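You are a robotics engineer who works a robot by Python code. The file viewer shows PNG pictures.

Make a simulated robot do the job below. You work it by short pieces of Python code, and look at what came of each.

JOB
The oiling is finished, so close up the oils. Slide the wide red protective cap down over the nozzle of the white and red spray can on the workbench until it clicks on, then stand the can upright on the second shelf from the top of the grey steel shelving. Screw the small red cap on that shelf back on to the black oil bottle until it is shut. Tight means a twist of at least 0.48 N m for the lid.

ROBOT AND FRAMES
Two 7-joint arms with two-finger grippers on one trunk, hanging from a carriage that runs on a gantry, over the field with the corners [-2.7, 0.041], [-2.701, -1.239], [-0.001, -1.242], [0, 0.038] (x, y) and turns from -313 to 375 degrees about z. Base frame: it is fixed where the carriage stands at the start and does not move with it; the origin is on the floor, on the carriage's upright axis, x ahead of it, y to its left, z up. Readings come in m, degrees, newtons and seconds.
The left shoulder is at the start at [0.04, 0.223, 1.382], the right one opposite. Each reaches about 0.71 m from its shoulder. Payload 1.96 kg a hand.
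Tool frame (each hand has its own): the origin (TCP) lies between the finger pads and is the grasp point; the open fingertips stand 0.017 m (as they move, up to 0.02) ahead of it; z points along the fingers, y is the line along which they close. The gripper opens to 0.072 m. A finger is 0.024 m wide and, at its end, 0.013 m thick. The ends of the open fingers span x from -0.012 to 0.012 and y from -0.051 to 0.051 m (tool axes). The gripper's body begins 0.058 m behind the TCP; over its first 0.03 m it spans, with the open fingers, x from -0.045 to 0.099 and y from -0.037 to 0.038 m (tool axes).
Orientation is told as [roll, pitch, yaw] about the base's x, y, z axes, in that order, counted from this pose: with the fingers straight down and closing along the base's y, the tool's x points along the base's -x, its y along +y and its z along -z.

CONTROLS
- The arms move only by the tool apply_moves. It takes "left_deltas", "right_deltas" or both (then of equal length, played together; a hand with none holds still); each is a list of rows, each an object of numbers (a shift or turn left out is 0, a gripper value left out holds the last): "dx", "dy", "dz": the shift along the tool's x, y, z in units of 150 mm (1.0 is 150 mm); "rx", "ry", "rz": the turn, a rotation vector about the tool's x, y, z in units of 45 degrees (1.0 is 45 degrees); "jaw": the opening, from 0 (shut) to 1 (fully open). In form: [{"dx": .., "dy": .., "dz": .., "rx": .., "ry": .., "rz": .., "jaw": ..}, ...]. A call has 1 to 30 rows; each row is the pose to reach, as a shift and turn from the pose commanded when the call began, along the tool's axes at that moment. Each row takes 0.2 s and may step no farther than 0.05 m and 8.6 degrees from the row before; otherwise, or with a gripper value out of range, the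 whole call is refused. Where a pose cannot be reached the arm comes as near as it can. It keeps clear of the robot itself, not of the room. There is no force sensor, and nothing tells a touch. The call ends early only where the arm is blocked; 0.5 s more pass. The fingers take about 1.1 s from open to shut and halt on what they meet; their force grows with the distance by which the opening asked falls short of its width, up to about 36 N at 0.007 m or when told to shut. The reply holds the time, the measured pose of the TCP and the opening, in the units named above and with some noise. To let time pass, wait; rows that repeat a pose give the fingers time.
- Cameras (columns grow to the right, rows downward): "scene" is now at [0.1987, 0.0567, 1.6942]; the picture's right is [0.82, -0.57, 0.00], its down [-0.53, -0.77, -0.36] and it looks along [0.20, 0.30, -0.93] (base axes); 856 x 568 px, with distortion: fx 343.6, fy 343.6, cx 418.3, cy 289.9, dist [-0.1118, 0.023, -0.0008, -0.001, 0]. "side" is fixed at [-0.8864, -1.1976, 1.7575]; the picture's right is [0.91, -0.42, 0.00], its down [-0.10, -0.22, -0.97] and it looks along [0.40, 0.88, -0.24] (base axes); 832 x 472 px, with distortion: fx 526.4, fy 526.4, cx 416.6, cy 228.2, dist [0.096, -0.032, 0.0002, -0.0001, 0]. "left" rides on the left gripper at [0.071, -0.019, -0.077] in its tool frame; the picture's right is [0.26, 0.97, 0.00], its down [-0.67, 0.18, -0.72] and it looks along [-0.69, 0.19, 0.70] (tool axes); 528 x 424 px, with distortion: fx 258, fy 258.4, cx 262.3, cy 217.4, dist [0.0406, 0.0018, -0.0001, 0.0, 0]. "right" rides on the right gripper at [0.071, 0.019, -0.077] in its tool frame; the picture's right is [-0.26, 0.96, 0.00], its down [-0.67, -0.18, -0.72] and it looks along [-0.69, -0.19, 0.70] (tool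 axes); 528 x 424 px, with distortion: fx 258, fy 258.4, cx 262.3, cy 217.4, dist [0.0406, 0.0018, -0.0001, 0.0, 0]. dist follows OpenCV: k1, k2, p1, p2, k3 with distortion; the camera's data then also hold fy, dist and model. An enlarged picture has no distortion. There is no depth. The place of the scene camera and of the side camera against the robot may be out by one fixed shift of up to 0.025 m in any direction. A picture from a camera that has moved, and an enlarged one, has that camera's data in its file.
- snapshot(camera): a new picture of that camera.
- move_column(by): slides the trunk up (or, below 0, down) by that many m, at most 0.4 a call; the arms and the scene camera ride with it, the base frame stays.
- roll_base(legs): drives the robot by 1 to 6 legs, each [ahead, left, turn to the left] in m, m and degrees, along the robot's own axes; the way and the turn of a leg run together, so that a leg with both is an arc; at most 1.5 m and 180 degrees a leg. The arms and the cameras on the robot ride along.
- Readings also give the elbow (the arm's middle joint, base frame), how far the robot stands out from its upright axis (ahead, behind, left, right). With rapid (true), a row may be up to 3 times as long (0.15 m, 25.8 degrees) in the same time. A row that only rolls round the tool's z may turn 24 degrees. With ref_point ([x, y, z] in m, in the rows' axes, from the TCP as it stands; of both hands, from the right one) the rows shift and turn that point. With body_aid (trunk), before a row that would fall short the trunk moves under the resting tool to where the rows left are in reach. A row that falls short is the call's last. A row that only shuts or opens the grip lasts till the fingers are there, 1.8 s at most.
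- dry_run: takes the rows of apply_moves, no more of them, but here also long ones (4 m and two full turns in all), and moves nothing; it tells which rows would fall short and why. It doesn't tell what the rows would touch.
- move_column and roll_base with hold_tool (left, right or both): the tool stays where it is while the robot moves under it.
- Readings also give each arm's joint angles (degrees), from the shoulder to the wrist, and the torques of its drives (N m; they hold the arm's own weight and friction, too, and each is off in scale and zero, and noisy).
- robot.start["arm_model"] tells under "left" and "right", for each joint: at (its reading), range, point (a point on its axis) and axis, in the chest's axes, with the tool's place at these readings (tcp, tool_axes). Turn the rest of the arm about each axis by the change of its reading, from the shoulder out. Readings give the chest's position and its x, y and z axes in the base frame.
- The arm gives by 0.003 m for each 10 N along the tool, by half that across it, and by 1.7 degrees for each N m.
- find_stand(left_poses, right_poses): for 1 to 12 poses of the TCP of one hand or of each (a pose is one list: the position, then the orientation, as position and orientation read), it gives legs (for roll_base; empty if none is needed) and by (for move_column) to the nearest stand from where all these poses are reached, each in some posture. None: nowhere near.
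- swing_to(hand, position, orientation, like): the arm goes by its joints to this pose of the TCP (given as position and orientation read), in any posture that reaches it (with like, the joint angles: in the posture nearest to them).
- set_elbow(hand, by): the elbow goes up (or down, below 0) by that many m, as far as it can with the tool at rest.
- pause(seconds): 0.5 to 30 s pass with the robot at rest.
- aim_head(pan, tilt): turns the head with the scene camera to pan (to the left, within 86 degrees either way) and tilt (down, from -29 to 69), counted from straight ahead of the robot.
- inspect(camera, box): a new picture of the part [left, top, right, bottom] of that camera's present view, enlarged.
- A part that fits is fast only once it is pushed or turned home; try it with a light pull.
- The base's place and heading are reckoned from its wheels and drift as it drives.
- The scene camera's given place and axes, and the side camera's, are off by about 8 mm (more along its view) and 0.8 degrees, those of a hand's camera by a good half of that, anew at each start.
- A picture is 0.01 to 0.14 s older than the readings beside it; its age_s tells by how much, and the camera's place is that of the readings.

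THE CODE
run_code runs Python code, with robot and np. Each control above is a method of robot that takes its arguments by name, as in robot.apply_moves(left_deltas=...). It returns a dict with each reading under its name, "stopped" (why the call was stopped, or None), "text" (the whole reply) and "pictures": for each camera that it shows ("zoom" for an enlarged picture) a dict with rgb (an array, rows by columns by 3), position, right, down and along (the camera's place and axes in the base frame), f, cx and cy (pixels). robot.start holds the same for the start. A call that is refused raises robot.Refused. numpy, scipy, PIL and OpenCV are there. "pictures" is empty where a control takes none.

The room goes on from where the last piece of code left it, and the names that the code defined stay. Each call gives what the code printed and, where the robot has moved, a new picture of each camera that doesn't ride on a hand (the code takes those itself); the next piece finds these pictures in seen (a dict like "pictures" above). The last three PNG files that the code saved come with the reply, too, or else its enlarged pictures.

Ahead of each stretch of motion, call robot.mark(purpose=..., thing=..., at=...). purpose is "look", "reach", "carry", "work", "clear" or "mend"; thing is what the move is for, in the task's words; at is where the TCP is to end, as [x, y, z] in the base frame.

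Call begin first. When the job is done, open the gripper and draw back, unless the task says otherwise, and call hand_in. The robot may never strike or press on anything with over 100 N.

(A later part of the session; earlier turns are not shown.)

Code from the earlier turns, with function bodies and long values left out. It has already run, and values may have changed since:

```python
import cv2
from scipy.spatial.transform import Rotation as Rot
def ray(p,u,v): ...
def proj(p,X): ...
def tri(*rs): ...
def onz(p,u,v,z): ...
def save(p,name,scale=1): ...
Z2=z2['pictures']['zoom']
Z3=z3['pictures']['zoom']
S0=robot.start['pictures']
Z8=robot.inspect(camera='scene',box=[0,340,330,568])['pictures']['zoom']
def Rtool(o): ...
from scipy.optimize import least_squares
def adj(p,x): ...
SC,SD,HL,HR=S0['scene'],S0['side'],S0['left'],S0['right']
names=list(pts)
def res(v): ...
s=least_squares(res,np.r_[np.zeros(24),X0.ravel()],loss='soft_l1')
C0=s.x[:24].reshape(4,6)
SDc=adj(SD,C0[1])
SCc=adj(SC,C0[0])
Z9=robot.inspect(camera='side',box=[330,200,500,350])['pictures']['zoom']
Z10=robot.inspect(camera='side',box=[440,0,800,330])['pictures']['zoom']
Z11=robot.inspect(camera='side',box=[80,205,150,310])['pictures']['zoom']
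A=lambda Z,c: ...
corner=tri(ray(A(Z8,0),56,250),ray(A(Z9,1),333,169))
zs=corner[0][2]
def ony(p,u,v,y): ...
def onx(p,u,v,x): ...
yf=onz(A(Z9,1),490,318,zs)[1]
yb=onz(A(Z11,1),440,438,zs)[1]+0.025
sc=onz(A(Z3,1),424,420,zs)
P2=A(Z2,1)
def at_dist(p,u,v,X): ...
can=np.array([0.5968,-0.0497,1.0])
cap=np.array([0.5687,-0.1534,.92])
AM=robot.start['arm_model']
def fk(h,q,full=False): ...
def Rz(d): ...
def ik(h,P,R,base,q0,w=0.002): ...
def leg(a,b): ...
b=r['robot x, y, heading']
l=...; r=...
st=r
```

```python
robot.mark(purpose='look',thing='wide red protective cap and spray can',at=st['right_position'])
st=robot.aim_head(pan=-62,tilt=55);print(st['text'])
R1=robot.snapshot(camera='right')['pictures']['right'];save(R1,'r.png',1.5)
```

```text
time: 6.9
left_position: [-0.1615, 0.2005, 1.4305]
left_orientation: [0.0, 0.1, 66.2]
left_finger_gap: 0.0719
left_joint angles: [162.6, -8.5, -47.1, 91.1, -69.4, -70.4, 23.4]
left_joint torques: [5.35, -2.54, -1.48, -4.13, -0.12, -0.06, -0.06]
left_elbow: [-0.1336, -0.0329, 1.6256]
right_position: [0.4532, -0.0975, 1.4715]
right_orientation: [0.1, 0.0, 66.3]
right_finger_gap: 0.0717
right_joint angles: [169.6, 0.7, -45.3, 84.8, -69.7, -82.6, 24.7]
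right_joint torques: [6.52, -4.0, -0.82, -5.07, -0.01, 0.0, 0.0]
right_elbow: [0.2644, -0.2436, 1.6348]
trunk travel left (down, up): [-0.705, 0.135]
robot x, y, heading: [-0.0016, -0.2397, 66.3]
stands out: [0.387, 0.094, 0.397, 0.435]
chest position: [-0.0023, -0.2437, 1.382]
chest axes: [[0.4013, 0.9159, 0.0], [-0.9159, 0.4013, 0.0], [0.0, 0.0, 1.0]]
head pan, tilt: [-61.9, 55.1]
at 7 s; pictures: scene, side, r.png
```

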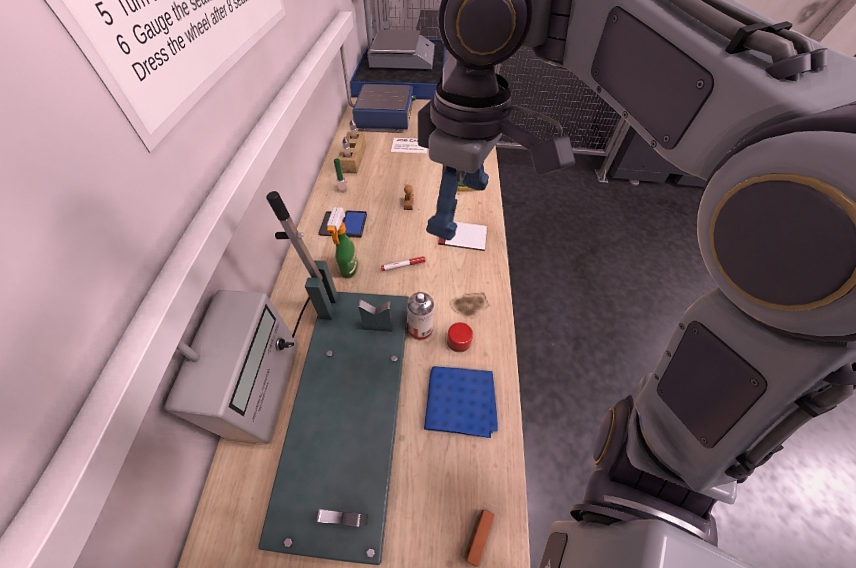

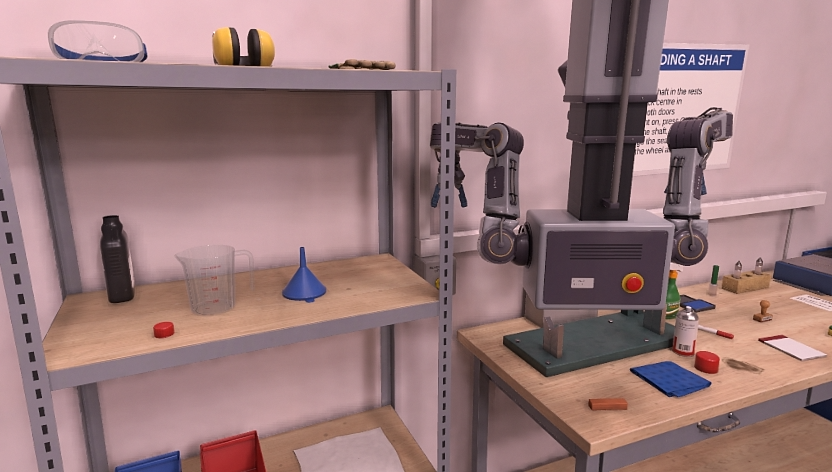

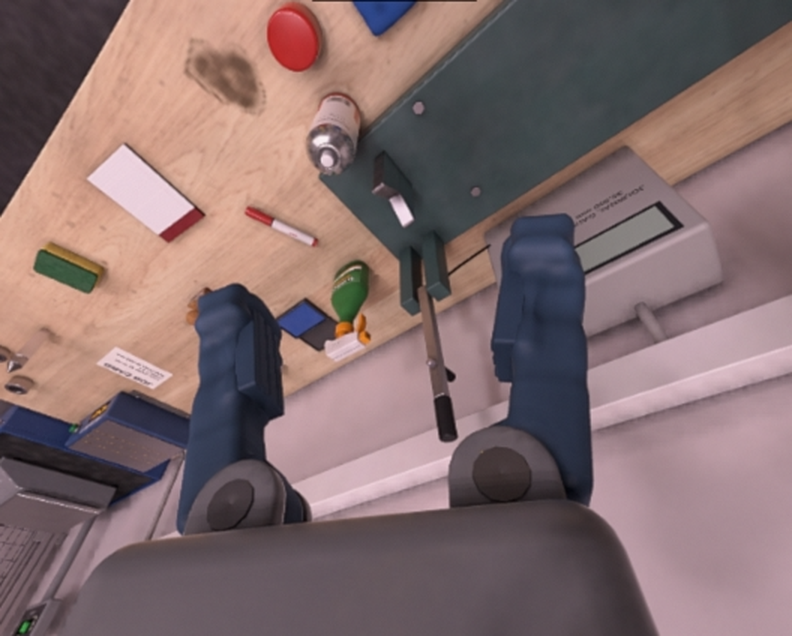

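```python
def zoom(c,box):
    z=robot.inspect(camera=c,box=[int(v) for v in box]);p=z['pictures']['zoom'];return p
Y1=zoom('right',[165,0,295,120]);Y2=zoom('scene',[375,280,490,375])
Xp={n:x for n,x in zip(names,s.x[24:].reshape(-1,3))} if False else None
for n,x in dict(nozzle=[0.5968,-0.0497,1.0572],bolt=[0.49,0.0082,0.9379],cloth=[0.49,-0.0872,0.9018],cap=[0.5687,-0.1534,0.9422]).items():
    print(n,proj(Y1,x),proj(Y2,x))
```

```text
nozzle [[225.0039 369.0741]] [[329.1467  86.1926]]
bolt [[449.746  245.9387]] [[168.6492 455.9001]]
cloth [[344.7106  77.0407]] [[399.1707 507.4014]]
cap [[145.1318  87.7743]] [[567.6457 307.4884]]
at 7 s; pictures: 021_zoom.png, 022_zoom.png
```

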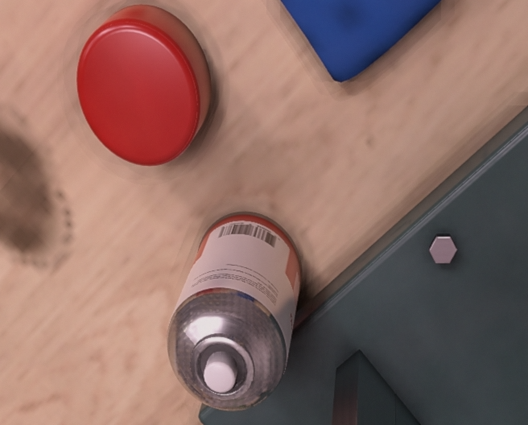

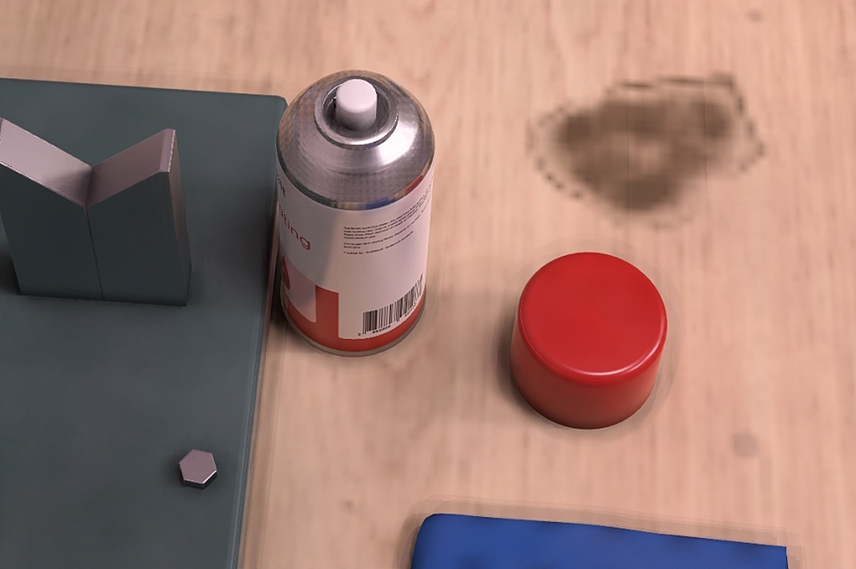

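```python
from scipy.spatial.transform import Slerp
CMD={}
def sync(h,s=None):
    s=s or st;CMD[h]=(np.array(s[h+'_position'],float),Rtool(s[h+'_orientation']))
sync('left');sync('right')
def path(h,way,step=0.04,astep=7.0,n=None,ease=True,smooth=True):
    """way: list of (P,R or None); returns list of (P,R) rows"""
    P=[CMD[h][0]];R=[CMD[h][1]]
    for p,r in way: P.append(np.array(p,float));R.append(R[-1] if r is None else r)
    c=[0]
    for i in range(1,len(P)):
        c.append(c[-1]+max(np.linalg.norm(P[i]-P[i-1])/step,np.degrees(Rot.from_matrix(R[i]@R[i-1].T).magnitude())/astep,1e-6))
    c=np.array(c);N=n or max(1,int(np.ceil(c[-1]+(1.5 if ease and c[-1]>1.5 else 0))))
    w=np.ones(N)
    if ease and N>=4: w[0]=0.5;w[-1]=0.35;w[-2]=0.75
    t=np.clip(np.cumsum(w)/w.sum()*c[-1],0,c[-1]);t[-1]=c[-1]
    sl=Slerp(c,Rot.from_matrix(np.array(R)));P=np.array(P)
    Q=np.stack([np.interp(t,c,P[:,k]) for k in range(3)],1)
    if smooth and len(way)>1 and N>3:
        E=np.vstack([P[0],Q]);E[1:-1]=0.25*E[:-2]+0.5*E[1:-1]+0.25*E[2:];Q=E[1:]
    return [(q,sl(ti).as_matrix()) for q,ti in zip(Q,t)]
def rows(h,poses,jaw=None):
    P0,R0=CMD[h];out=[]
    for i,(p,R) in enumerate(poses):
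        d=R0.T@(p-P0)/0.15;rv=np.degrees(Rot.from_matrix(R0.T@R).as_rotvec())/45
        o=dict(dx=float(d[0]),dy=float(d[1]),dz=float(d[2]),rx=float(rv[0]),ry=float(rv[1]),rz=float(rv[2]))
        j=jaw[i] if isinstance(jaw,(list,np.ndarray)) else jaw
        if j is not None:o['jaw']=float(j)
        out.append(o)
    return out
def show(hs=('right',)):
    print('t',st['time'],'stopped',st['stopped'],'chest',st['chest position'])
    for h in hs: print(h,st[h+'_position'],st[h+'_orientation'],'gap',st[h+'_finger_gap'],'q',st[h+'_joint angles'],'tq',st[h+'_joint torques'],'elbow',st[h+'_elbow'],'cmd',CMD[h][0])
def go(right=None,left=None,rjaw=None,ljaw=None,quiet=False,**kw):
    global st
    a={}
    if right is not None:a['right_deltas']=rows('right',right,rjaw)
    if left is not None:a['left_deltas']=rows('left',left,ljaw)
    st=robot.apply_moves(**a,**kw)
    for h,p in(('right',right),('left',left)):
        if p is not None:
            CMD[h]=p[-1]
            if st['stopped']: print('STOPPED',st['text']);sync(h)
    if not quiet: show([h for h,p in(('right',right),('left',left)) if p is not None])
    return st
capxy=onz(Y1,137,95,0.9422);print(capxy,onz(Y1,219,376,1.0572))
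YAW=66.3;RD=Rtool([0,0,YAW])
pp=path('right',[((0.555,-0.155,1.25),RD),((0.570,-0.153,1.10),RD)])
d=robot.dry_run(right_deltas=rows('right',pp+path('right',[((0.570,-0.153,0.935),RD)],n=1)));print(d['text'])
robot.mark(purpose='reach',thing='wide red protective cap',at=[0.570,-0.153,0.935])
go(right=pp)
print(st['text'])
R2=robot.snapshot(camera='right')['pictures']['right'];save(R2,'r.png',1.5)
```

```text
[ 0.5744 -0.154   0.9422] [ 0.6018 -0.0492  1.0572]
every row is in reach
t 10.0 stopped None chest [-0.0023, -0.2437, 1.3815]
right [0.5707, -0.1554, 1.1014] [0.1, 0.0, 66.3] gap 0.0717 q [111.6, 15.3, -56.2, 93.1, -49.4, -18.8, -18.8] tq [9.72, -3.35, -4.25, -1.76, 0.05, 0.04, -0.03] elbow [0.3951, -0.1203, 1.4568] cmd [ 0.57  -0.153  1.1  ]
time: 10.0
left_position: [-0.1615, 0.2005, 1.4305]
left_orientation: [0.0, 0.1, 66.2]
left_finger_gap: 0.0719
left_joint angles: [162.7, -8.4, -47.0, 91.0, -69.4, -70.5, 23.6]
left_joint torques: [5.42, -2.72, -1.38, -4.21, -0.1, -0.09, -0.05]
left_elbow: [-0.1345, -0.0362, 1.6231]
right_position: [0.5707, -0.1554, 1.1014]
right_orientation: [0.1, 0.0, 66.3]
right_finger_gap: 0.0717
right_joint angles: [111.6, 15.3, -56.2, 93.1, -49.4, -18.8, -18.8]
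right_joint torques: [9.72, -3.35, -4.25, -1.76, 0.05, 0.04, -0.03]
right_elbow: [0.3951, -0.1203, 1.4568]
right joints allow a turn about the tool's z of: [250.0, -170.0]
trunk travel left (down, up): [-0.705, 0.135]
robot x, y, heading: [-0.0016, -0.2397, 66.3]
stands out: [0.387, 0.094, 0.397, 0.541]
chest position: [-0.0023, -0.2437, 1.3815]
chest axes: [[0.4013, 0.9159, 0.0], [-0.9159, 0.4013, 0.0], [0.0, 0.0, 1.0]]
head pan, tilt: [-61.9, 55.1]
at 10 s; pictures: scene, side, r.png
```

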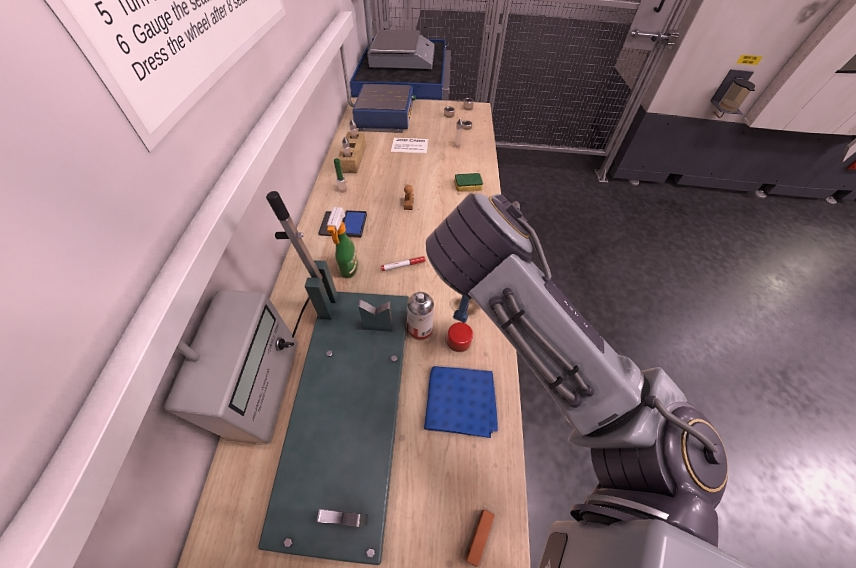

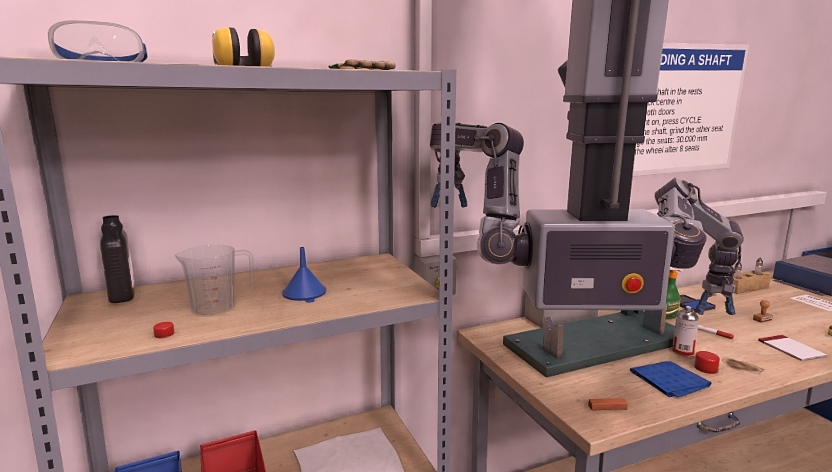

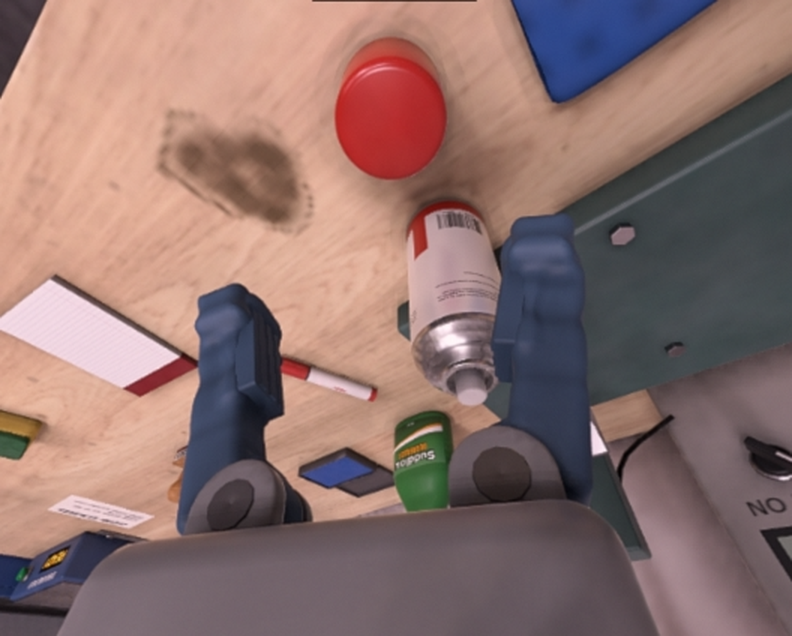

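```python
Y3=zoom('right',[205,15,325,130]);Y4=zoom('right',[240,120,380,280]);Y5=zoom('side',[660,270,760,385])
stA=st
```

```text
at 10 s; pictures: 027_zoom.png, 028_zoom.png, 029_zoom.png
```

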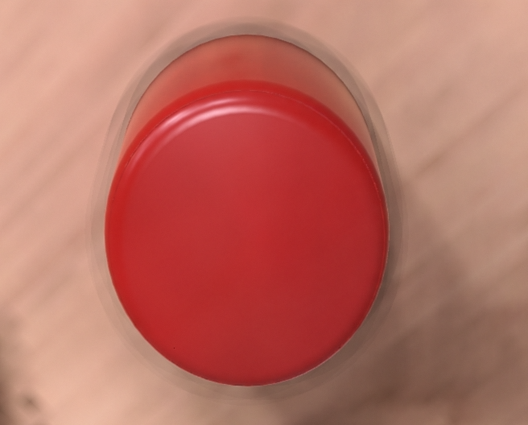

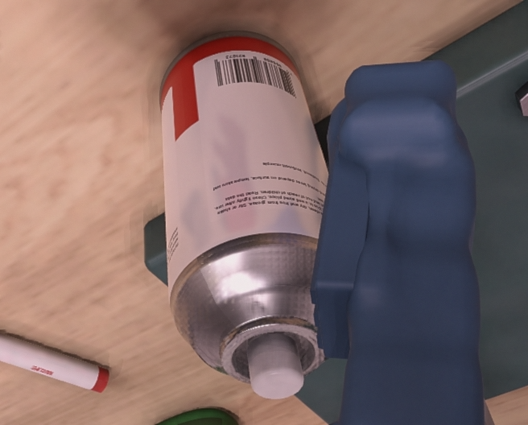

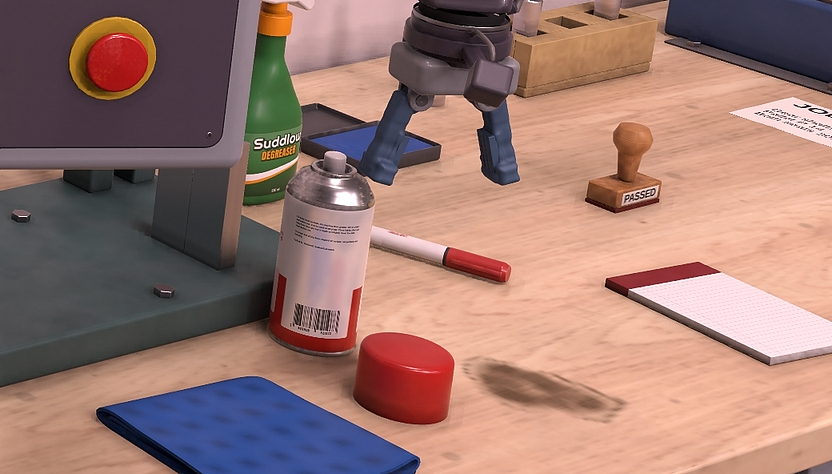

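```python
from scipy.spatial import ConvexHull
TH=np.linspace(0,2*np.pi,181)[:-1]
def circ(c,r,R=np.eye(3)): return np.array(c)+(R@np.stack([r*np.cos(TH),r*np.sin(TH),0*TH])).T
def hull_sd(U,pts_):
    H=ConvexHull(U);return (np.array(pts_,float)@H.equations[:,:2].T+H.equations[:,2]).max(1)
def refine(p,U,wid=6,n=90):
    """edge points near the hull of U, by strongest colour gradient"""
    H=ConvexHull(U);V=U[H.vertices];V=np.vstack([V,V[0]]);L=np.r_[0,np.cumsum(np.linalg.norm(np.diff(V,axis=0),axis=1))]
    from scipy.ndimage import map_coordinates,gaussian_filter1d
    im=p['rgb'].astype(float);out=[]
    for t in np.linspace(0,L[-1],n,endpoint=False):
        f=lambda t:np.array([np.interp(t%L[-1],L,V[:,0]),np.interp(t%L[-1],L,V[:,1])])
        c=f(t);tg=f(t+3)-f(t-3);nn=np.array([tg[1],-tg[0]]);nn/=np.linalg.norm(nn)
        s_=np.arange(-wid,wid+.01,.25);Q=c+s_[:,None]*nn
        if Q.min()<0 or Q[:,0].max()>im.shape[1]-1 or Q[:,1].max()>im.shape[0]-1: continue
        v=np.stack([map_coordinates(im[...,k],[Q[:,1],Q[:,0]],order=1) for k in range(3)],1)
        g=np.linalg.norm(gaussian_filter1d(v,3,axis=0,order=1),axis=1);i=g.argmax()
        if g[i]>1.0 and 0<i<len(g)-1: out.append(Q[i])
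    return np.array(out)
def capmodel(x,y,zt,r,h,R=np.eye(3),e=0.003):
    c=np.array([x,y,zt]);u=R[:,2]
    return np.vstack([circ(c-u*h,r,R),circ(c-u*e,r,R),circ(c-u*e*0.293,r-e*0.293,R),circ(c,r-e,R)])
def overlay(p,curves,name,pts_=None,sc=1.5):
    im=cv2.resize(p['rgb'],None,fx=sc,fy=sc,interpolation=cv2.INTER_CUBIC).copy()
    for c in curves:
        for u in (proj(p,c)+.5)*sc-.5: 
            if np.all(np.abs(u)<1e4): cv2.circle(im,(int(round(u[0])),int(round(u[1]))),1,(0,255,0),-1)
    if pts_ is not None:
        for u in (np.array(pts_)+.5)*sc-.5: cv2.circle(im,(int(round(u[0])),int(round(u[1]))),1,(255,255,0),-1)
    save(im,name)
E3=np.array([(105,232),(388,232),(247,386),(247,35),(133,114),(363,110)],float);E1=np.array([(77,82),(150,165),(140,5),(210,95),(200,130)],float)
v=np.array([.574,-.154,.942,.0325,.042])
for it in range(3):
    f=lambda v:np.r_[hull_sd(proj(Y3,capmodel(*v)),E3),hull_sd(proj(Y1,capmodel(*v)),E1)]
    s=least_squares(f,v,loss='soft_l1',x_scale=1e-3);v=s.x;print(v,np.std(s.fun))
    E3=refine(Y3,proj(Y3,capmodel(*v)),4);E1=refine(Y1,proj(Y1,capmodel(*v)),4)
capfit=v
overlay(Y3,[capmodel(*v)],'a.png',E3)
print('nozzle',tri(ray(Y1,219,377),ray(Y4,276,381)))
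print('bolt',tri(ray(Y1,443,249),ray(R2,622/1.5-.17,235/1.5-.17)))
def circ_res(p,c,r,pts_): return hull_sd(proj(p,circ(c,r)),pts_)
sh4=[(171,296),(185,268),(215,245),(265,233),(300,235),(175,325)];bt4=[(161,88),(185,47),(237,30),(280,44),(305,75)]
sh1=[(168,340),(190,298),(228,289),(265,303),(288,350),(230,410),(185,390)];bt1=[(245,211),(215,222),(285,231),(302,265)]
def f(v):
    x,y,z1,z0,r=v
    return np.r_[circ_res(Y4,(x,y,z1),r,sh4),circ_res(Y4,(x,y,z0),r,bt4),circ_res(Y1,(x,y,z1),r,sh1),circ_res(Y1,(x,y,z0),r,bt1)]
s=least_squares(f,[.6,-.05,1.022,.9,.0325],loss='soft_l1',x_scale=1e-3);print(s.x,s.fun.round(1));canfit=s.x
overlay(Y4,[circ((*s.x[:2],s.x[2]),s.x[4]),circ((*s.x[:2],s.x[3]),s.x[4])],'b.png')
Y6=zoom('right',[110,130,410,370]);save(Y6,'c.png',1.5)
```

```text
[ 0.5739 -0.1526  0.9466  0.0319  0.0421] 2.0638848378714325
[ 0.5741 -0.153   0.9479  0.0314  0.0471] 1.3373330434987138
[ 0.5742 -0.153   0.948   0.0313  0.0494] 1.4799211590756909
nozzle (array([ 0.6017, -0.0492,  1.0587]), [0.0001930857700166653, 0.0001930857700165923])
bolt (array([0.4946, 0.0071, 0.939 ]), [0.0008114300037272889, 0.0008114300037272912])
[ 0.6008 -0.0487  1.0277  0.9007  0.0325] [-0.6  0.6  1.7 -0.4 -2.   0.1  0.7  1.1 -1.1 -1.9  3.4 -2.1 -1.6 -1.1
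  1.8 -0.1 -1.7  0.3  2.   1.7  0.1  0.4]
at 10 s; pictures: a.png, b.png, c.png
```

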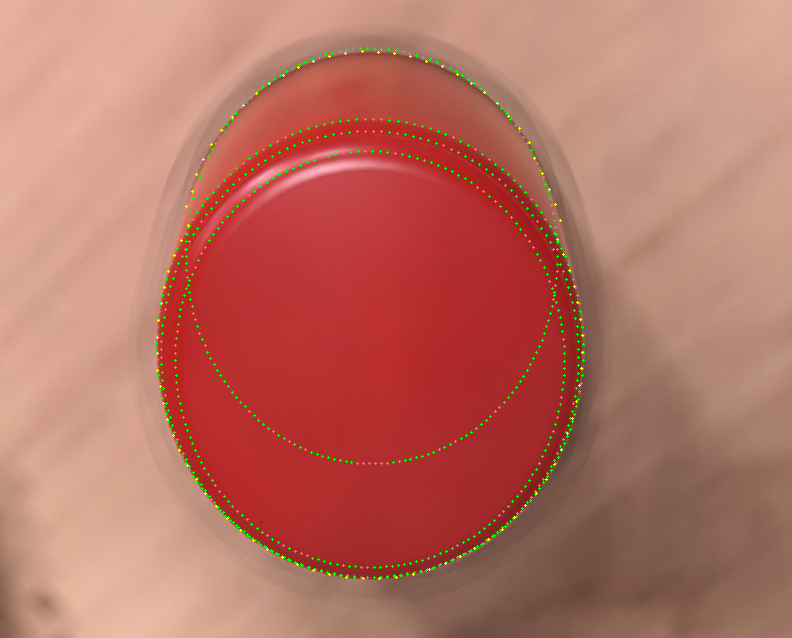

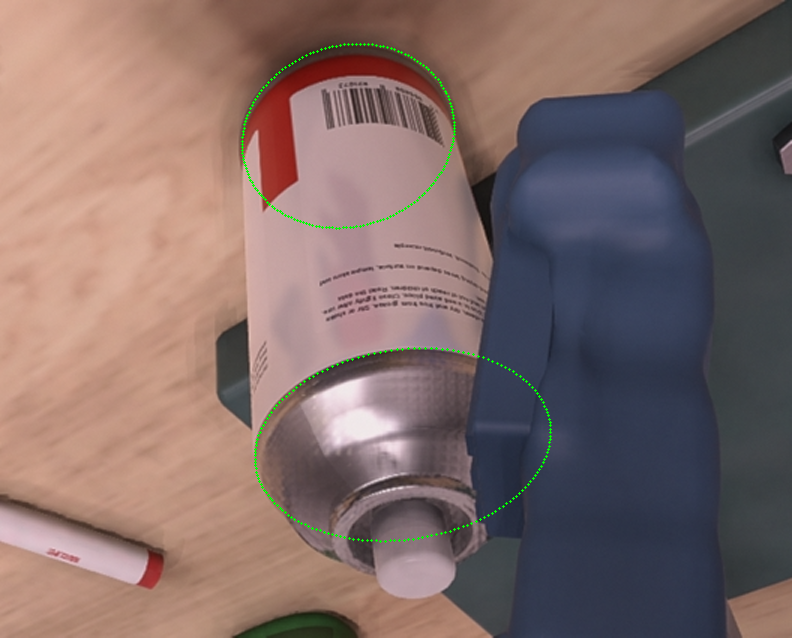

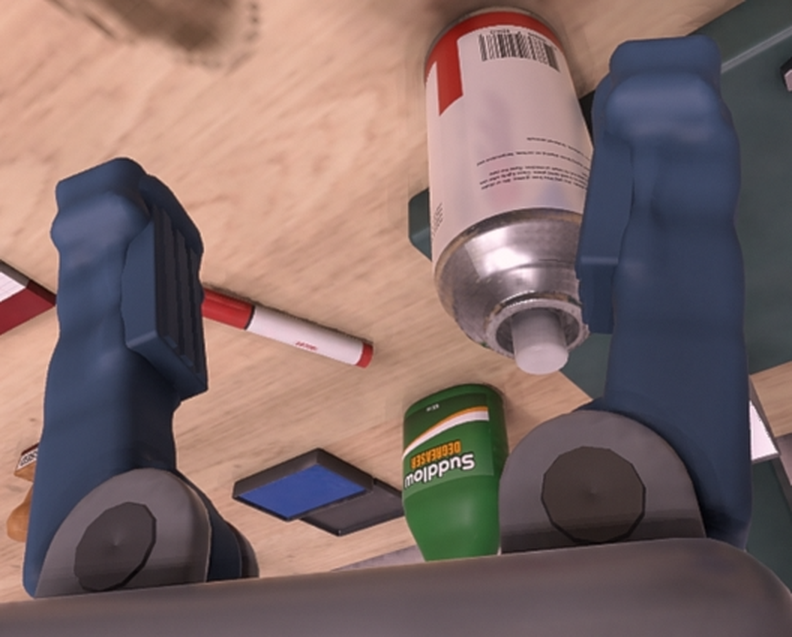

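```python
def intool(p,s,h='right'):
    P=np.array(s[h+'_position']);R=Rtool(s[h+'_orientation']);q=dict(p)
    q['position']=R.T@(np.array(p['position'])-P)
    for k in('right','down','along'):q[k]=R.T@np.array(p[k])
    return q
FL=zoom('right',[115,180,205,290]);FR=zoom('right',[305,135,405,265])
T6=intool(Y6,st);print(T6['position'],T6['along'],T6['right'])
def pair(pa,a,pb,b):
    o1,d1=ray(pa,*a);o2,d2=ray(pb,*b);M=np.array([1,-1,1]);return tri((o1,d1),(o2*M,d2*M))
c=lambda u,v:((u+.5)/1.5-.5,(v+.5)/1.5-.5)
for n,a,b in [('pivot',(115,545),(593,495)),('pad rear near',(161,335),(578,265)),('pad rear far',(207,388),(588,332)),('tip outer',(57,180),(716,40))]:
    print(n,pair(T6,c(*a),T6,c(*b)))
save(FL,'a.png',1.5);save(FR,'b.png',1.5)
```

```text
[ 0.0706  0.0201 -0.0774] [-0.6886 -0.1899  0.6998] [-0.2631  0.9648  0.003 ]
pivot (array([ 0.0173, -0.0205, -0.0547]), [7.235905168094916e-05, 7.235905168094121e-05])
pad rear near (array([ 0.0159, -0.0234, -0.0308]), [7.82089631957739e-05, 7.820896319578407e-05])
pad rear far (array([ 0.0042, -0.0235, -0.0308]), [0.00013117435918441687, 0.0001311743591844164])
tip outer (array([ 0.0206, -0.0444, -0.0037]), [0.0005152857610658179, 0.0005152857610657989])
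at 10 s; pictures: a.png, b.png
```

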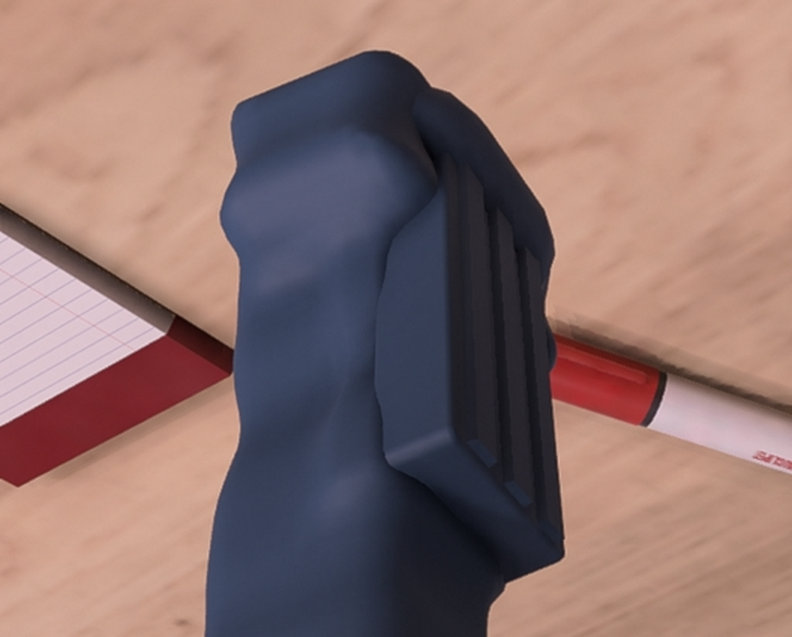

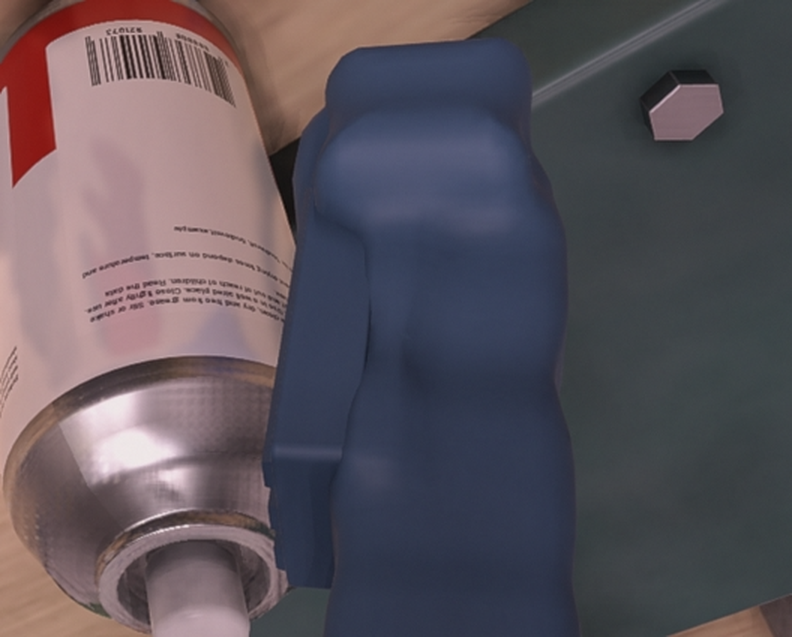

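```python
CAMOFF={'right':np.array([0,0.0034,0.0015]),'left':np.zeros(3)}
def hz(h,box=None):
    r=robot.inspect(camera=h,box=[int(v) for v in box]) if box is not None else robot.snapshot(camera=h)
    p=dict(r['pictures']['zoom' if box is not None else h]);p['position']=np.array(p['position'])+Rtool(st[h+'_orientation'])@CAMOFF[h];return p
off=RD@CAMOFF['right'];capP=capfit[:3]+off;canP=np.r_[canfit[:3]]+off;print(capP,canP)
sync('right');CMD['right']=(CMD['right'][0],RD)
go(right=path('right',[((capP[0],capP[1],0.982),RD)]))
Y7=hz('right',[170,40,350,220]);Y8=zoom('side',[660,300,750,385])
v=np.r_[capP,.032,.044]
for it in range(3):
    E7=refine(Y7,proj(Y7,capmodel(*v)),10 if it==0 else 4)
    f=lambda w:hull_sd(proj(Y7,capmodel(w[0],w[1],w[2],0.032,w[3])),E7)
    s=least_squares(f,v[[0,1,2,4]],loss='cauchy',x_scale=1e-3);v[[0,1,2,4]]=s.x;print(v,np.median(np.abs(s.fun)))
overlay(Y7,[capmodel(*v)],'a.png',E7);save(Y8,'b.png');save(hz('right'),'c.png',1.5)
```

```text
[ 0.5711 -0.1516  0.9465] [ 0.5977 -0.0473  1.0262]
t 11.6 stopped None chest [-0.0023, -0.2437, 1.3815]
right [0.5724, -0.1492, 0.9825] [0.1, 0.0, 66.3] gap 0.0717 q [91.5, 23.0, -40.6, 75.2, -41.2, -12.6, -13.1] tq [9.84, -0.72, -3.64, -1.24, 0.04, 0.02, -0.04] elbow [0.4196, -0.128, 1.3662] cmd [ 0.5711 -0.1516  0.982 ]
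[ 0.5725 -0.1496  0.9422  0.032   0.0482] 0.4934941633633585
[ 0.5723 -0.1497  0.9424  0.032   0.0476] 0.460172971965207
[ 0.5719 -0.15    0.9429  0.032   0.0462] 0.4957300425697895
at 12 s; pictures: scene, side, a.png, b.png, c.png
```

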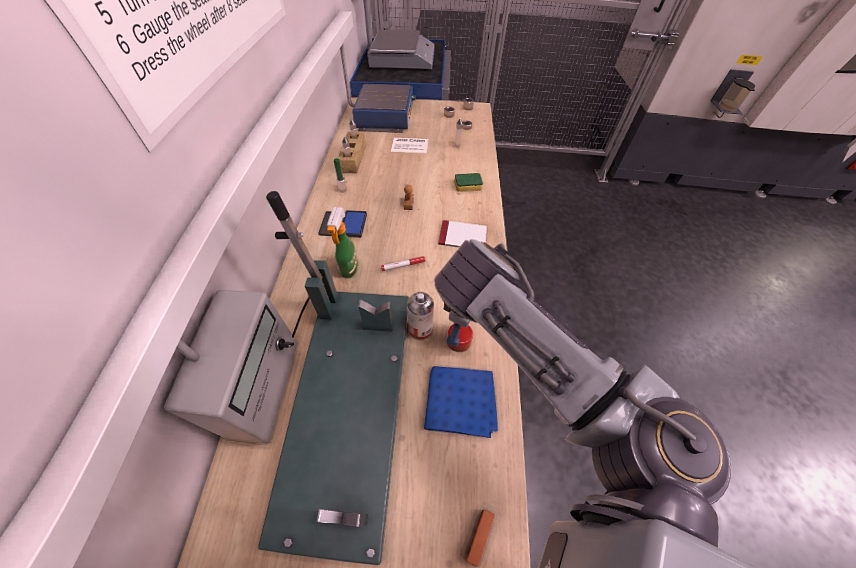

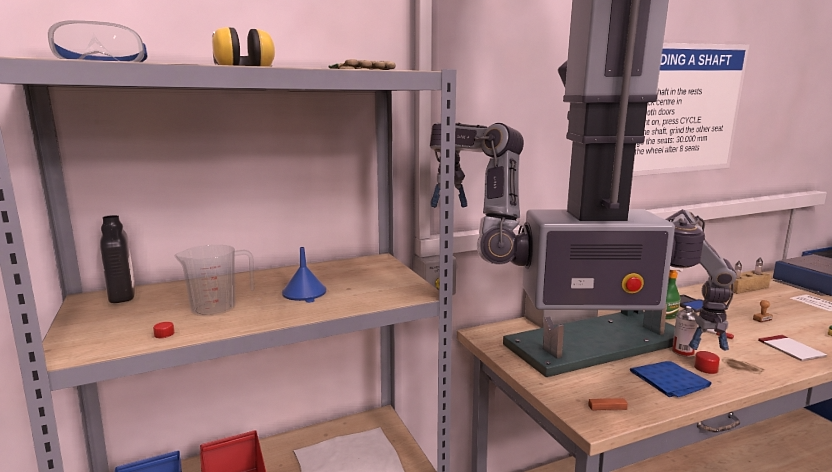

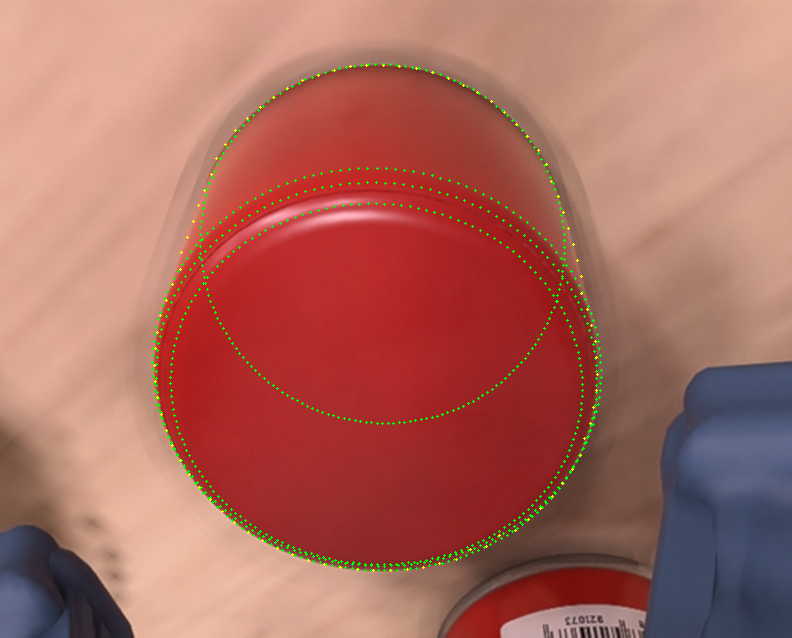

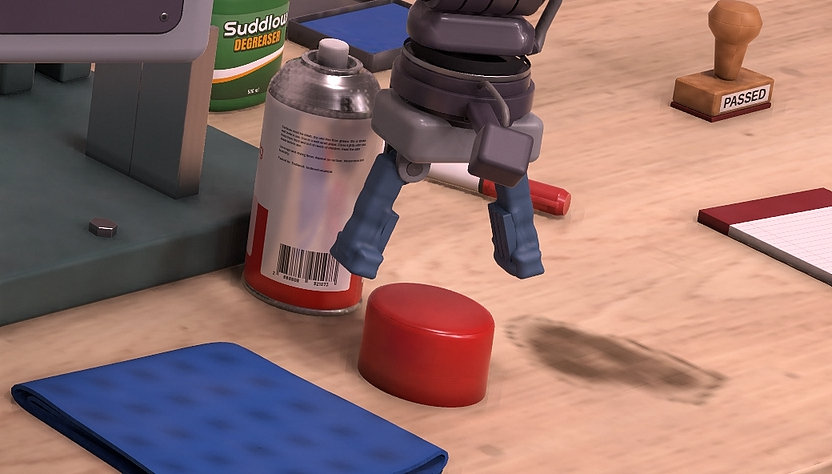

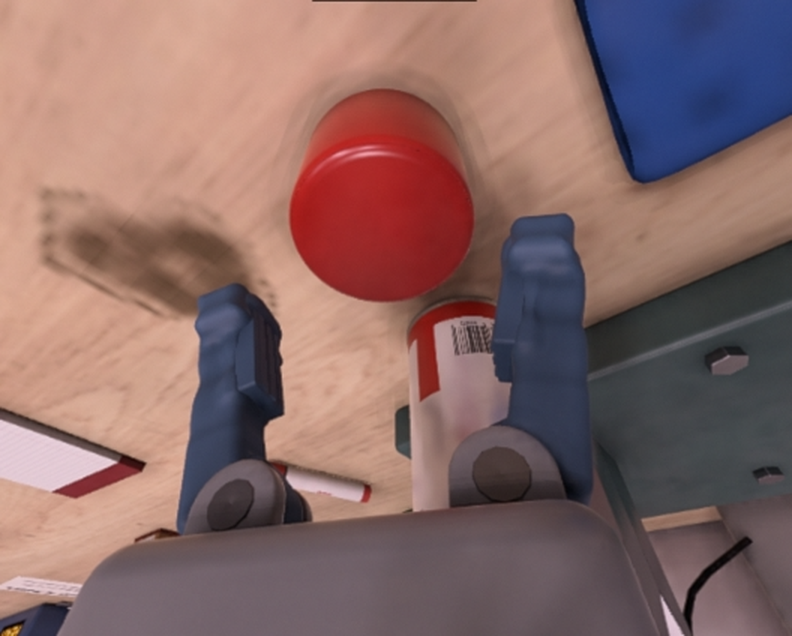

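```python
r=robot.snapshot(camera='right');print(r.keys(),r['text'])
NOM={'right':np.array([0.071,0.019,-0.077]),'left':np.array([0.071,-0.019,-0.077])}
def tcp_from(p,h='right',R=None):
    R=Rtool(st[h+'_orientation']) if R is None else R;return np.array(p['position'])-R@NOM[h]
print(tcp_from(r['pictures']['right']),st['right_position'],tcp_from(Y3),stA['right_position'])
print(intool(S0['right'],robot.start)['position'],intool(r['pictures']['right'],st)['position'])
T6=intool(Y6,stA);T6['position']=NOM['right'].copy()
for dy in (0.003,0.004,0.005):
    T6['position']=NOM['right']+[0,dy,0]
    print(dy,[pair(T6,c(*a),T6,c(*b))[0] for n,a,b in [('pivot',(115,545),(593,495)),('pad rear near',(161,335),(578,265)),('pad rear far',(207,388),(588,332)),('tip outer',(57,180),(716,40))]])
def capmodel2(x,y,zt,rt,rb,h,R=np.eye(3),e=0.003):
    c=np.array([x,y,zt]);u=R[:,2]
    return np.vstack([circ(c-u*h,rb,R),circ(c-u*e,rt,R),circ(c-u*e*0.293,rt-e*0.293,R),circ(c,rt-e,R)])
sh=lambda p,d:dict(p,position=np.array(p['position'])+d)
Y1c,Y3c=sh(Y1,off),sh(Y3,off)
w=np.array([.572,-.15,.943,.0315,.0325,.044])
for it in range(3):
    Es=[refine(p,proj(p,capmodel2(*w)),5) for p in(Y1c,Y3c,Y7)]
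    s=least_squares(lambda w:np.concatenate([hull_sd(proj(p,capmodel2(*w)),E) for p,E in zip((Y1c,Y3c,Y7),Es)]),w,loss='cauchy',x_scale=1e-3);w=s.x;print(w,np.median(np.abs(s.fun)))
capw=w
```

```text
dict_keys(['stopped', 'text', 'taken', 'pictures']) taken
[ 0.5716 -0.1485  0.9825] [0.5724, -0.1492, 0.9825] [ 0.5699 -0.1546  1.1018] [0.5707, -0.1554, 1.1014]
[ 0.0712  0.0186 -0.0788] [ 0.0706  0.02   -0.077 ]
0.003 [array([ 0.0125, -0.0225, -0.0522]), array([ 0.011 , -0.0256, -0.0259]), array([-0.0018, -0.0258, -0.0259]), array([ 0.0162, -0.0487,  0.0038])]
0.004 [array([ 0.0099, -0.0235, -0.051 ]), array([ 0.0083, -0.0268, -0.0235]), array([-0.0051, -0.0269, -0.0235]), array([ 0.0138, -0.051 ,  0.0075])]
0.005 [array([ 0.0072, -0.0245, -0.0499]), array([ 0.0055, -0.028 , -0.0212]), array([-0.0084, -0.0281, -0.0212]), array([ 0.0113, -0.0532,  0.0111])]
[ 0.5712 -0.1512  0.9457  0.031   0.0319  0.044 ] 0.7508661711395561
[ 0.5711 -0.1513  0.9458  0.031   0.0318  0.044 ] 0.7416941002117596
[ 0.5712 -0.1512  0.9456  0.031   0.0319  0.044 ] 0.8462770905029586
at 12 s; pictures: none, as the robot has not moved
```

```python
def resync(h,R=None):
    CMD[h]=(np.array(st[h+'_position'],float),CMD[h][1] if R is None else R)
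resync('right')
go(right=path('right',[((0.5713,-0.1508,0.9385),RD)],step=0.02))
e=RD.T@(np.array(st['right_position'])-[0.5713,-0.1508,0.9385]);print(e)
if np.abs(e[:2]).max()<0.003:
    go(right=[CMD['right']],rjaw=0.0)
save(hz('right'),'a.png',1.5);Y9=zoom('side',[660,300,750,385]);save(Y9,'b.png')
```

```text
t 13.0 stopped None chest [-0.0023, -0.2436, 1.3815]
right [0.5715, -0.1514, 0.9382] [0.1, 0.0, 66.3] gap 0.0717 q [82.5, 25.6, -34.5, 66.0, -38.5, -12.3, -10.8] tq [9.14, 0.05, -3.02, -1.54, 0.18, 0.15, 0.05] elbow [0.4215, -0.1428, 1.329] cmd [ 0.5713 -0.1508  0.9385]
[ 0.0005 -0.0004  0.0003]
t 13.7 stopped None chest [-0.0022, -0.2437, 1.3815]
right [0.5715, -0.1513, 0.938] [0.0, -0.1, 66.1] gap 0.0715 q [82.5, 25.6, -34.5, 65.9, -38.5, -12.3, -10.8] tq [9.48, 0.52, -3.08, -1.49, 0.1, 0.13, -0.01] elbow [0.4215, -0.1428, 1.329] cmd [ 0.5713 -0.1508  0.9385]
at 14 s; pictures: scene, side, a.png, b.png
```

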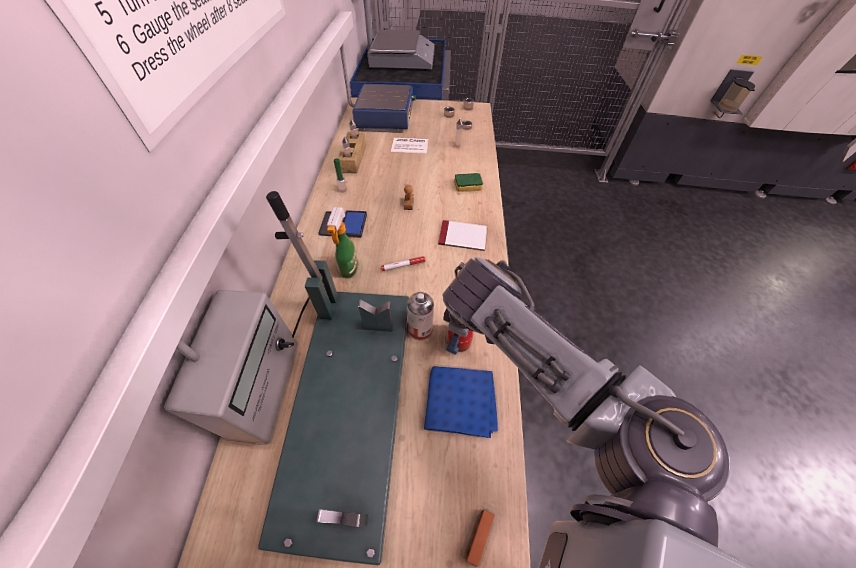

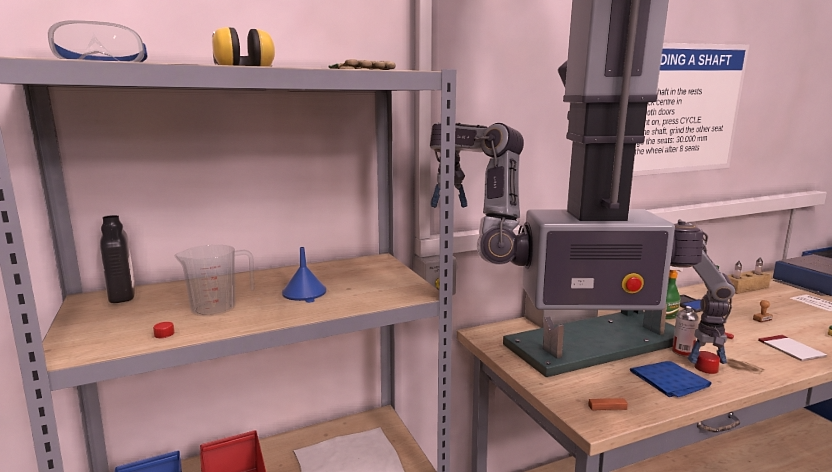

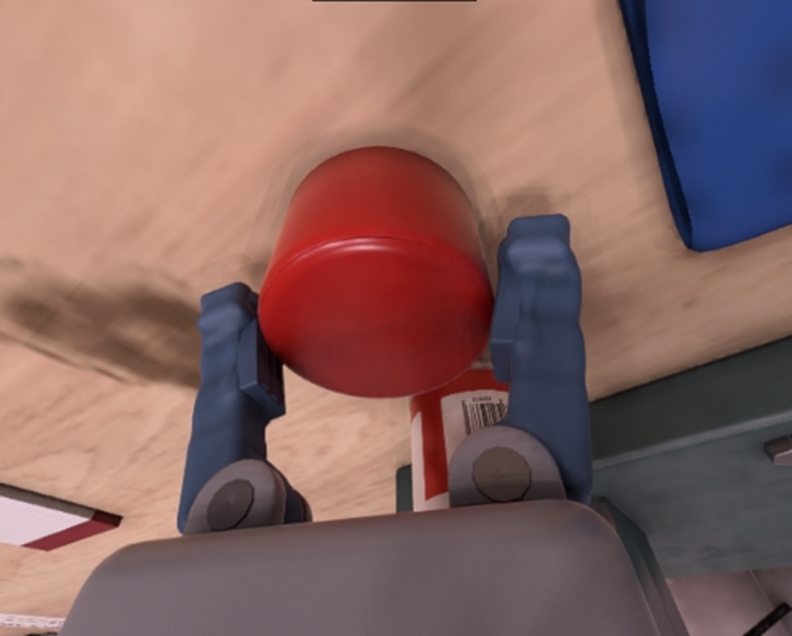

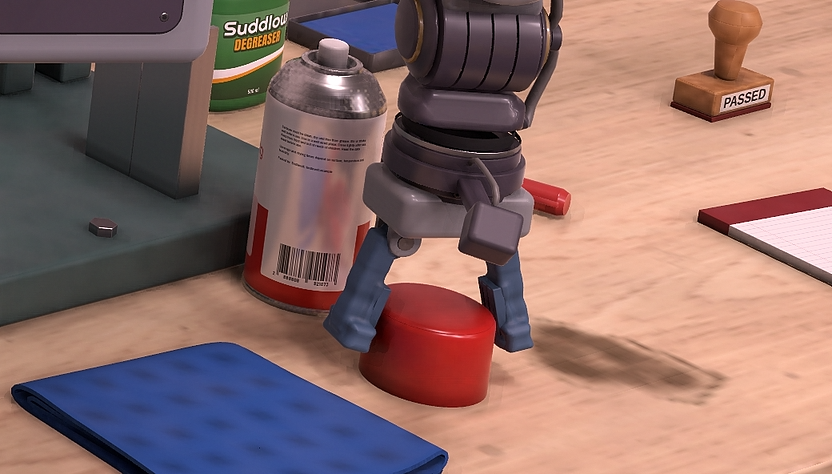

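```python
G1=hz('right',[115,85,400,300]);save(G1,'a.png',1.6)
G2=hz('right',[140,175,210,285]);save(G2,'b.png',1.3)
G3=hz('right',[295,140,385,265]);save(G3,'c.png',1.3)
print(G1['age_s'])
```

```text
0.027
at 14 s; pictures: a.png, b.png, c.png
```

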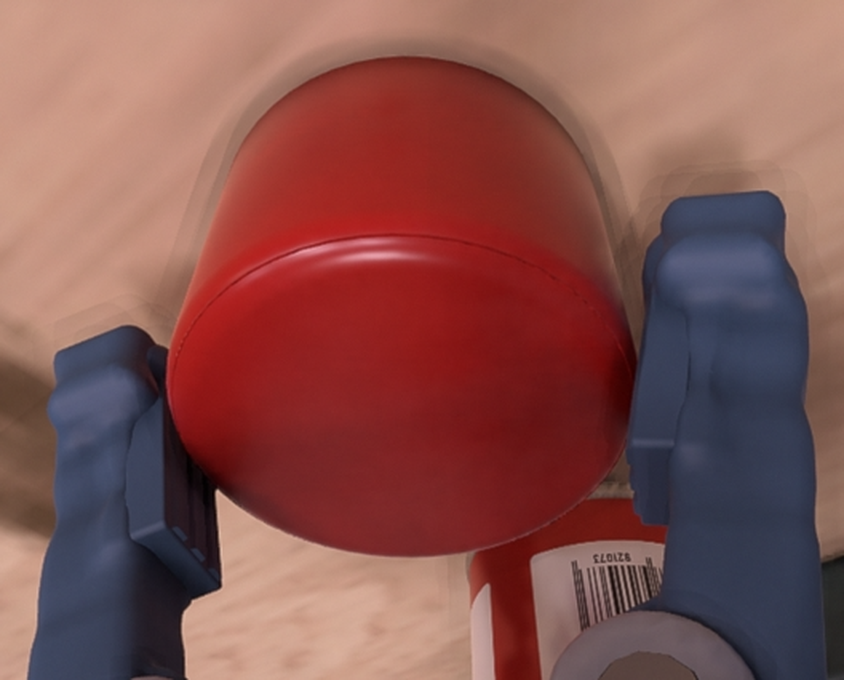

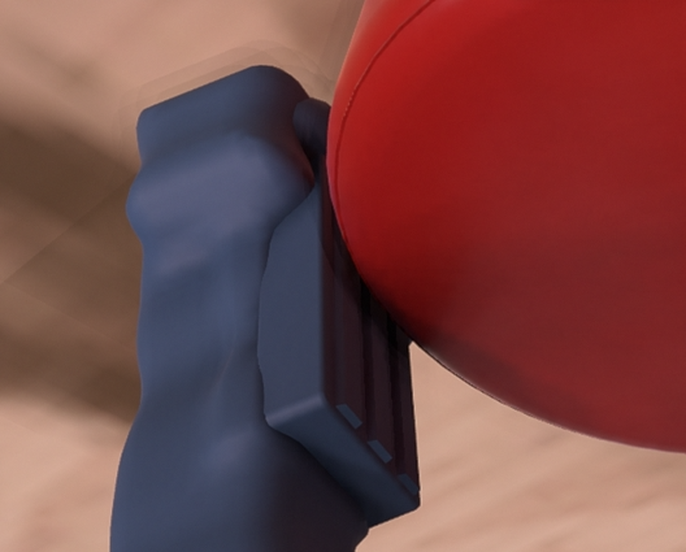

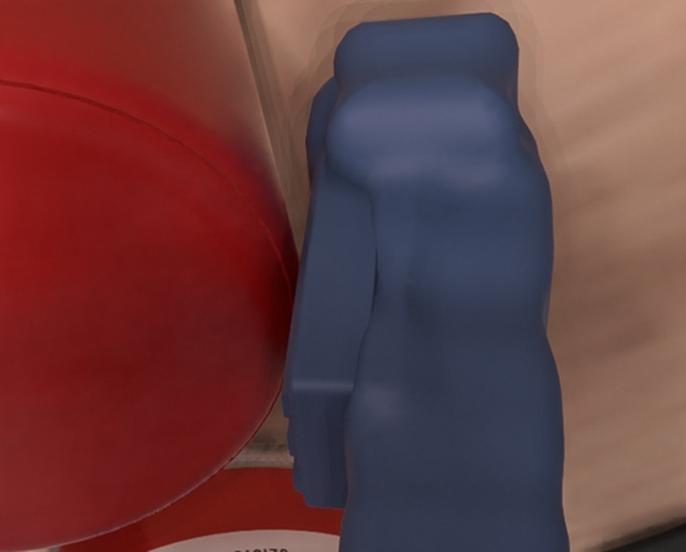

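```python
robot.mark(purpose='carry',thing='wide red protective cap',at=[0.598,-0.047,1.06])
def fitcap_tool(p,s,w0=None,h='right',plot=None):
    T=intool(p,s,h);w=np.array(w0 if w0 is not None else [0,0,-0.007,0,0.])
    mod=lambda w:capmodel2(w[0],w[1],w[2],0.0312,0.0322,0.044,Rot.from_rotvec([w[3],w[4],0]).as_matrix()@np.diag([1,-1,-1.]))
    for it in range(4):
        E=refine(T,proj(T,mod(w)),10 if it==0 else 4,n=140)
        s_=least_squares(lambda w:hull_sd(proj(T,mod(w)),E),w,loss='cauchy',x_scale=[1e-3]*3+[.02]*2);w=s_.x
    if plot: overlay(T,[mod(w)],plot,E)
    return w,np.median(np.abs(s_.fun))
w0,e=fitcap_tool(G1,st);print('cap in tool',w0[:3],np.degrees(w0[3:]),e)
go(right=path('right',[((0.5715,-0.1513,0.96),RD)],n=2,ease=False)+[(np.array(p),RD) for p in [(0.5715,-0.1513,0.985),(0.5715,-0.151,1.02),(0.572,-0.149,1.055),(0.573,-0.145,1.085),(0.575,-0.138,1.105),(0.577,-0.13,1.114)]])
G4=hz('right',[115,85,400,300])
w1,e=fitcap_tool(G4,st,w0,plot='a.png');print('cap in tool',w1[:3],np.degrees(w1[3:]),e)
save(zoom('side',[660,280,750,365]),'b.png');save(hz('right'),'c.png',1.5)
```

```text
cap in tool [-0.0003 -0.0009 -0.0065] [-0.3942 -0.1802] 0.30610608318247046
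t 15.9 stopped None chest [-0.0022, -0.2419, 1.3849]
right [0.5779, -0.1298, 1.1115] [0.0, -0.1, 66.1] gap 0.0715 q [111.8, 14.6, -54.8, 88.3, -49.6, -22.2, -14.0] tq [10.9, -3.4, -4.55, -2.01, -0.04, -0.07, 0.01] elbow [0.3904, -0.1146, 1.4613] cmd [ 0.577 -0.13   1.114]
cap in tool [ 0.0014 -0.001  -0.0061] [-0.1694 -0.7497] 0.2708680472343863
at 16 s; pictures: scene, side, a.png, b.png, c.png
```

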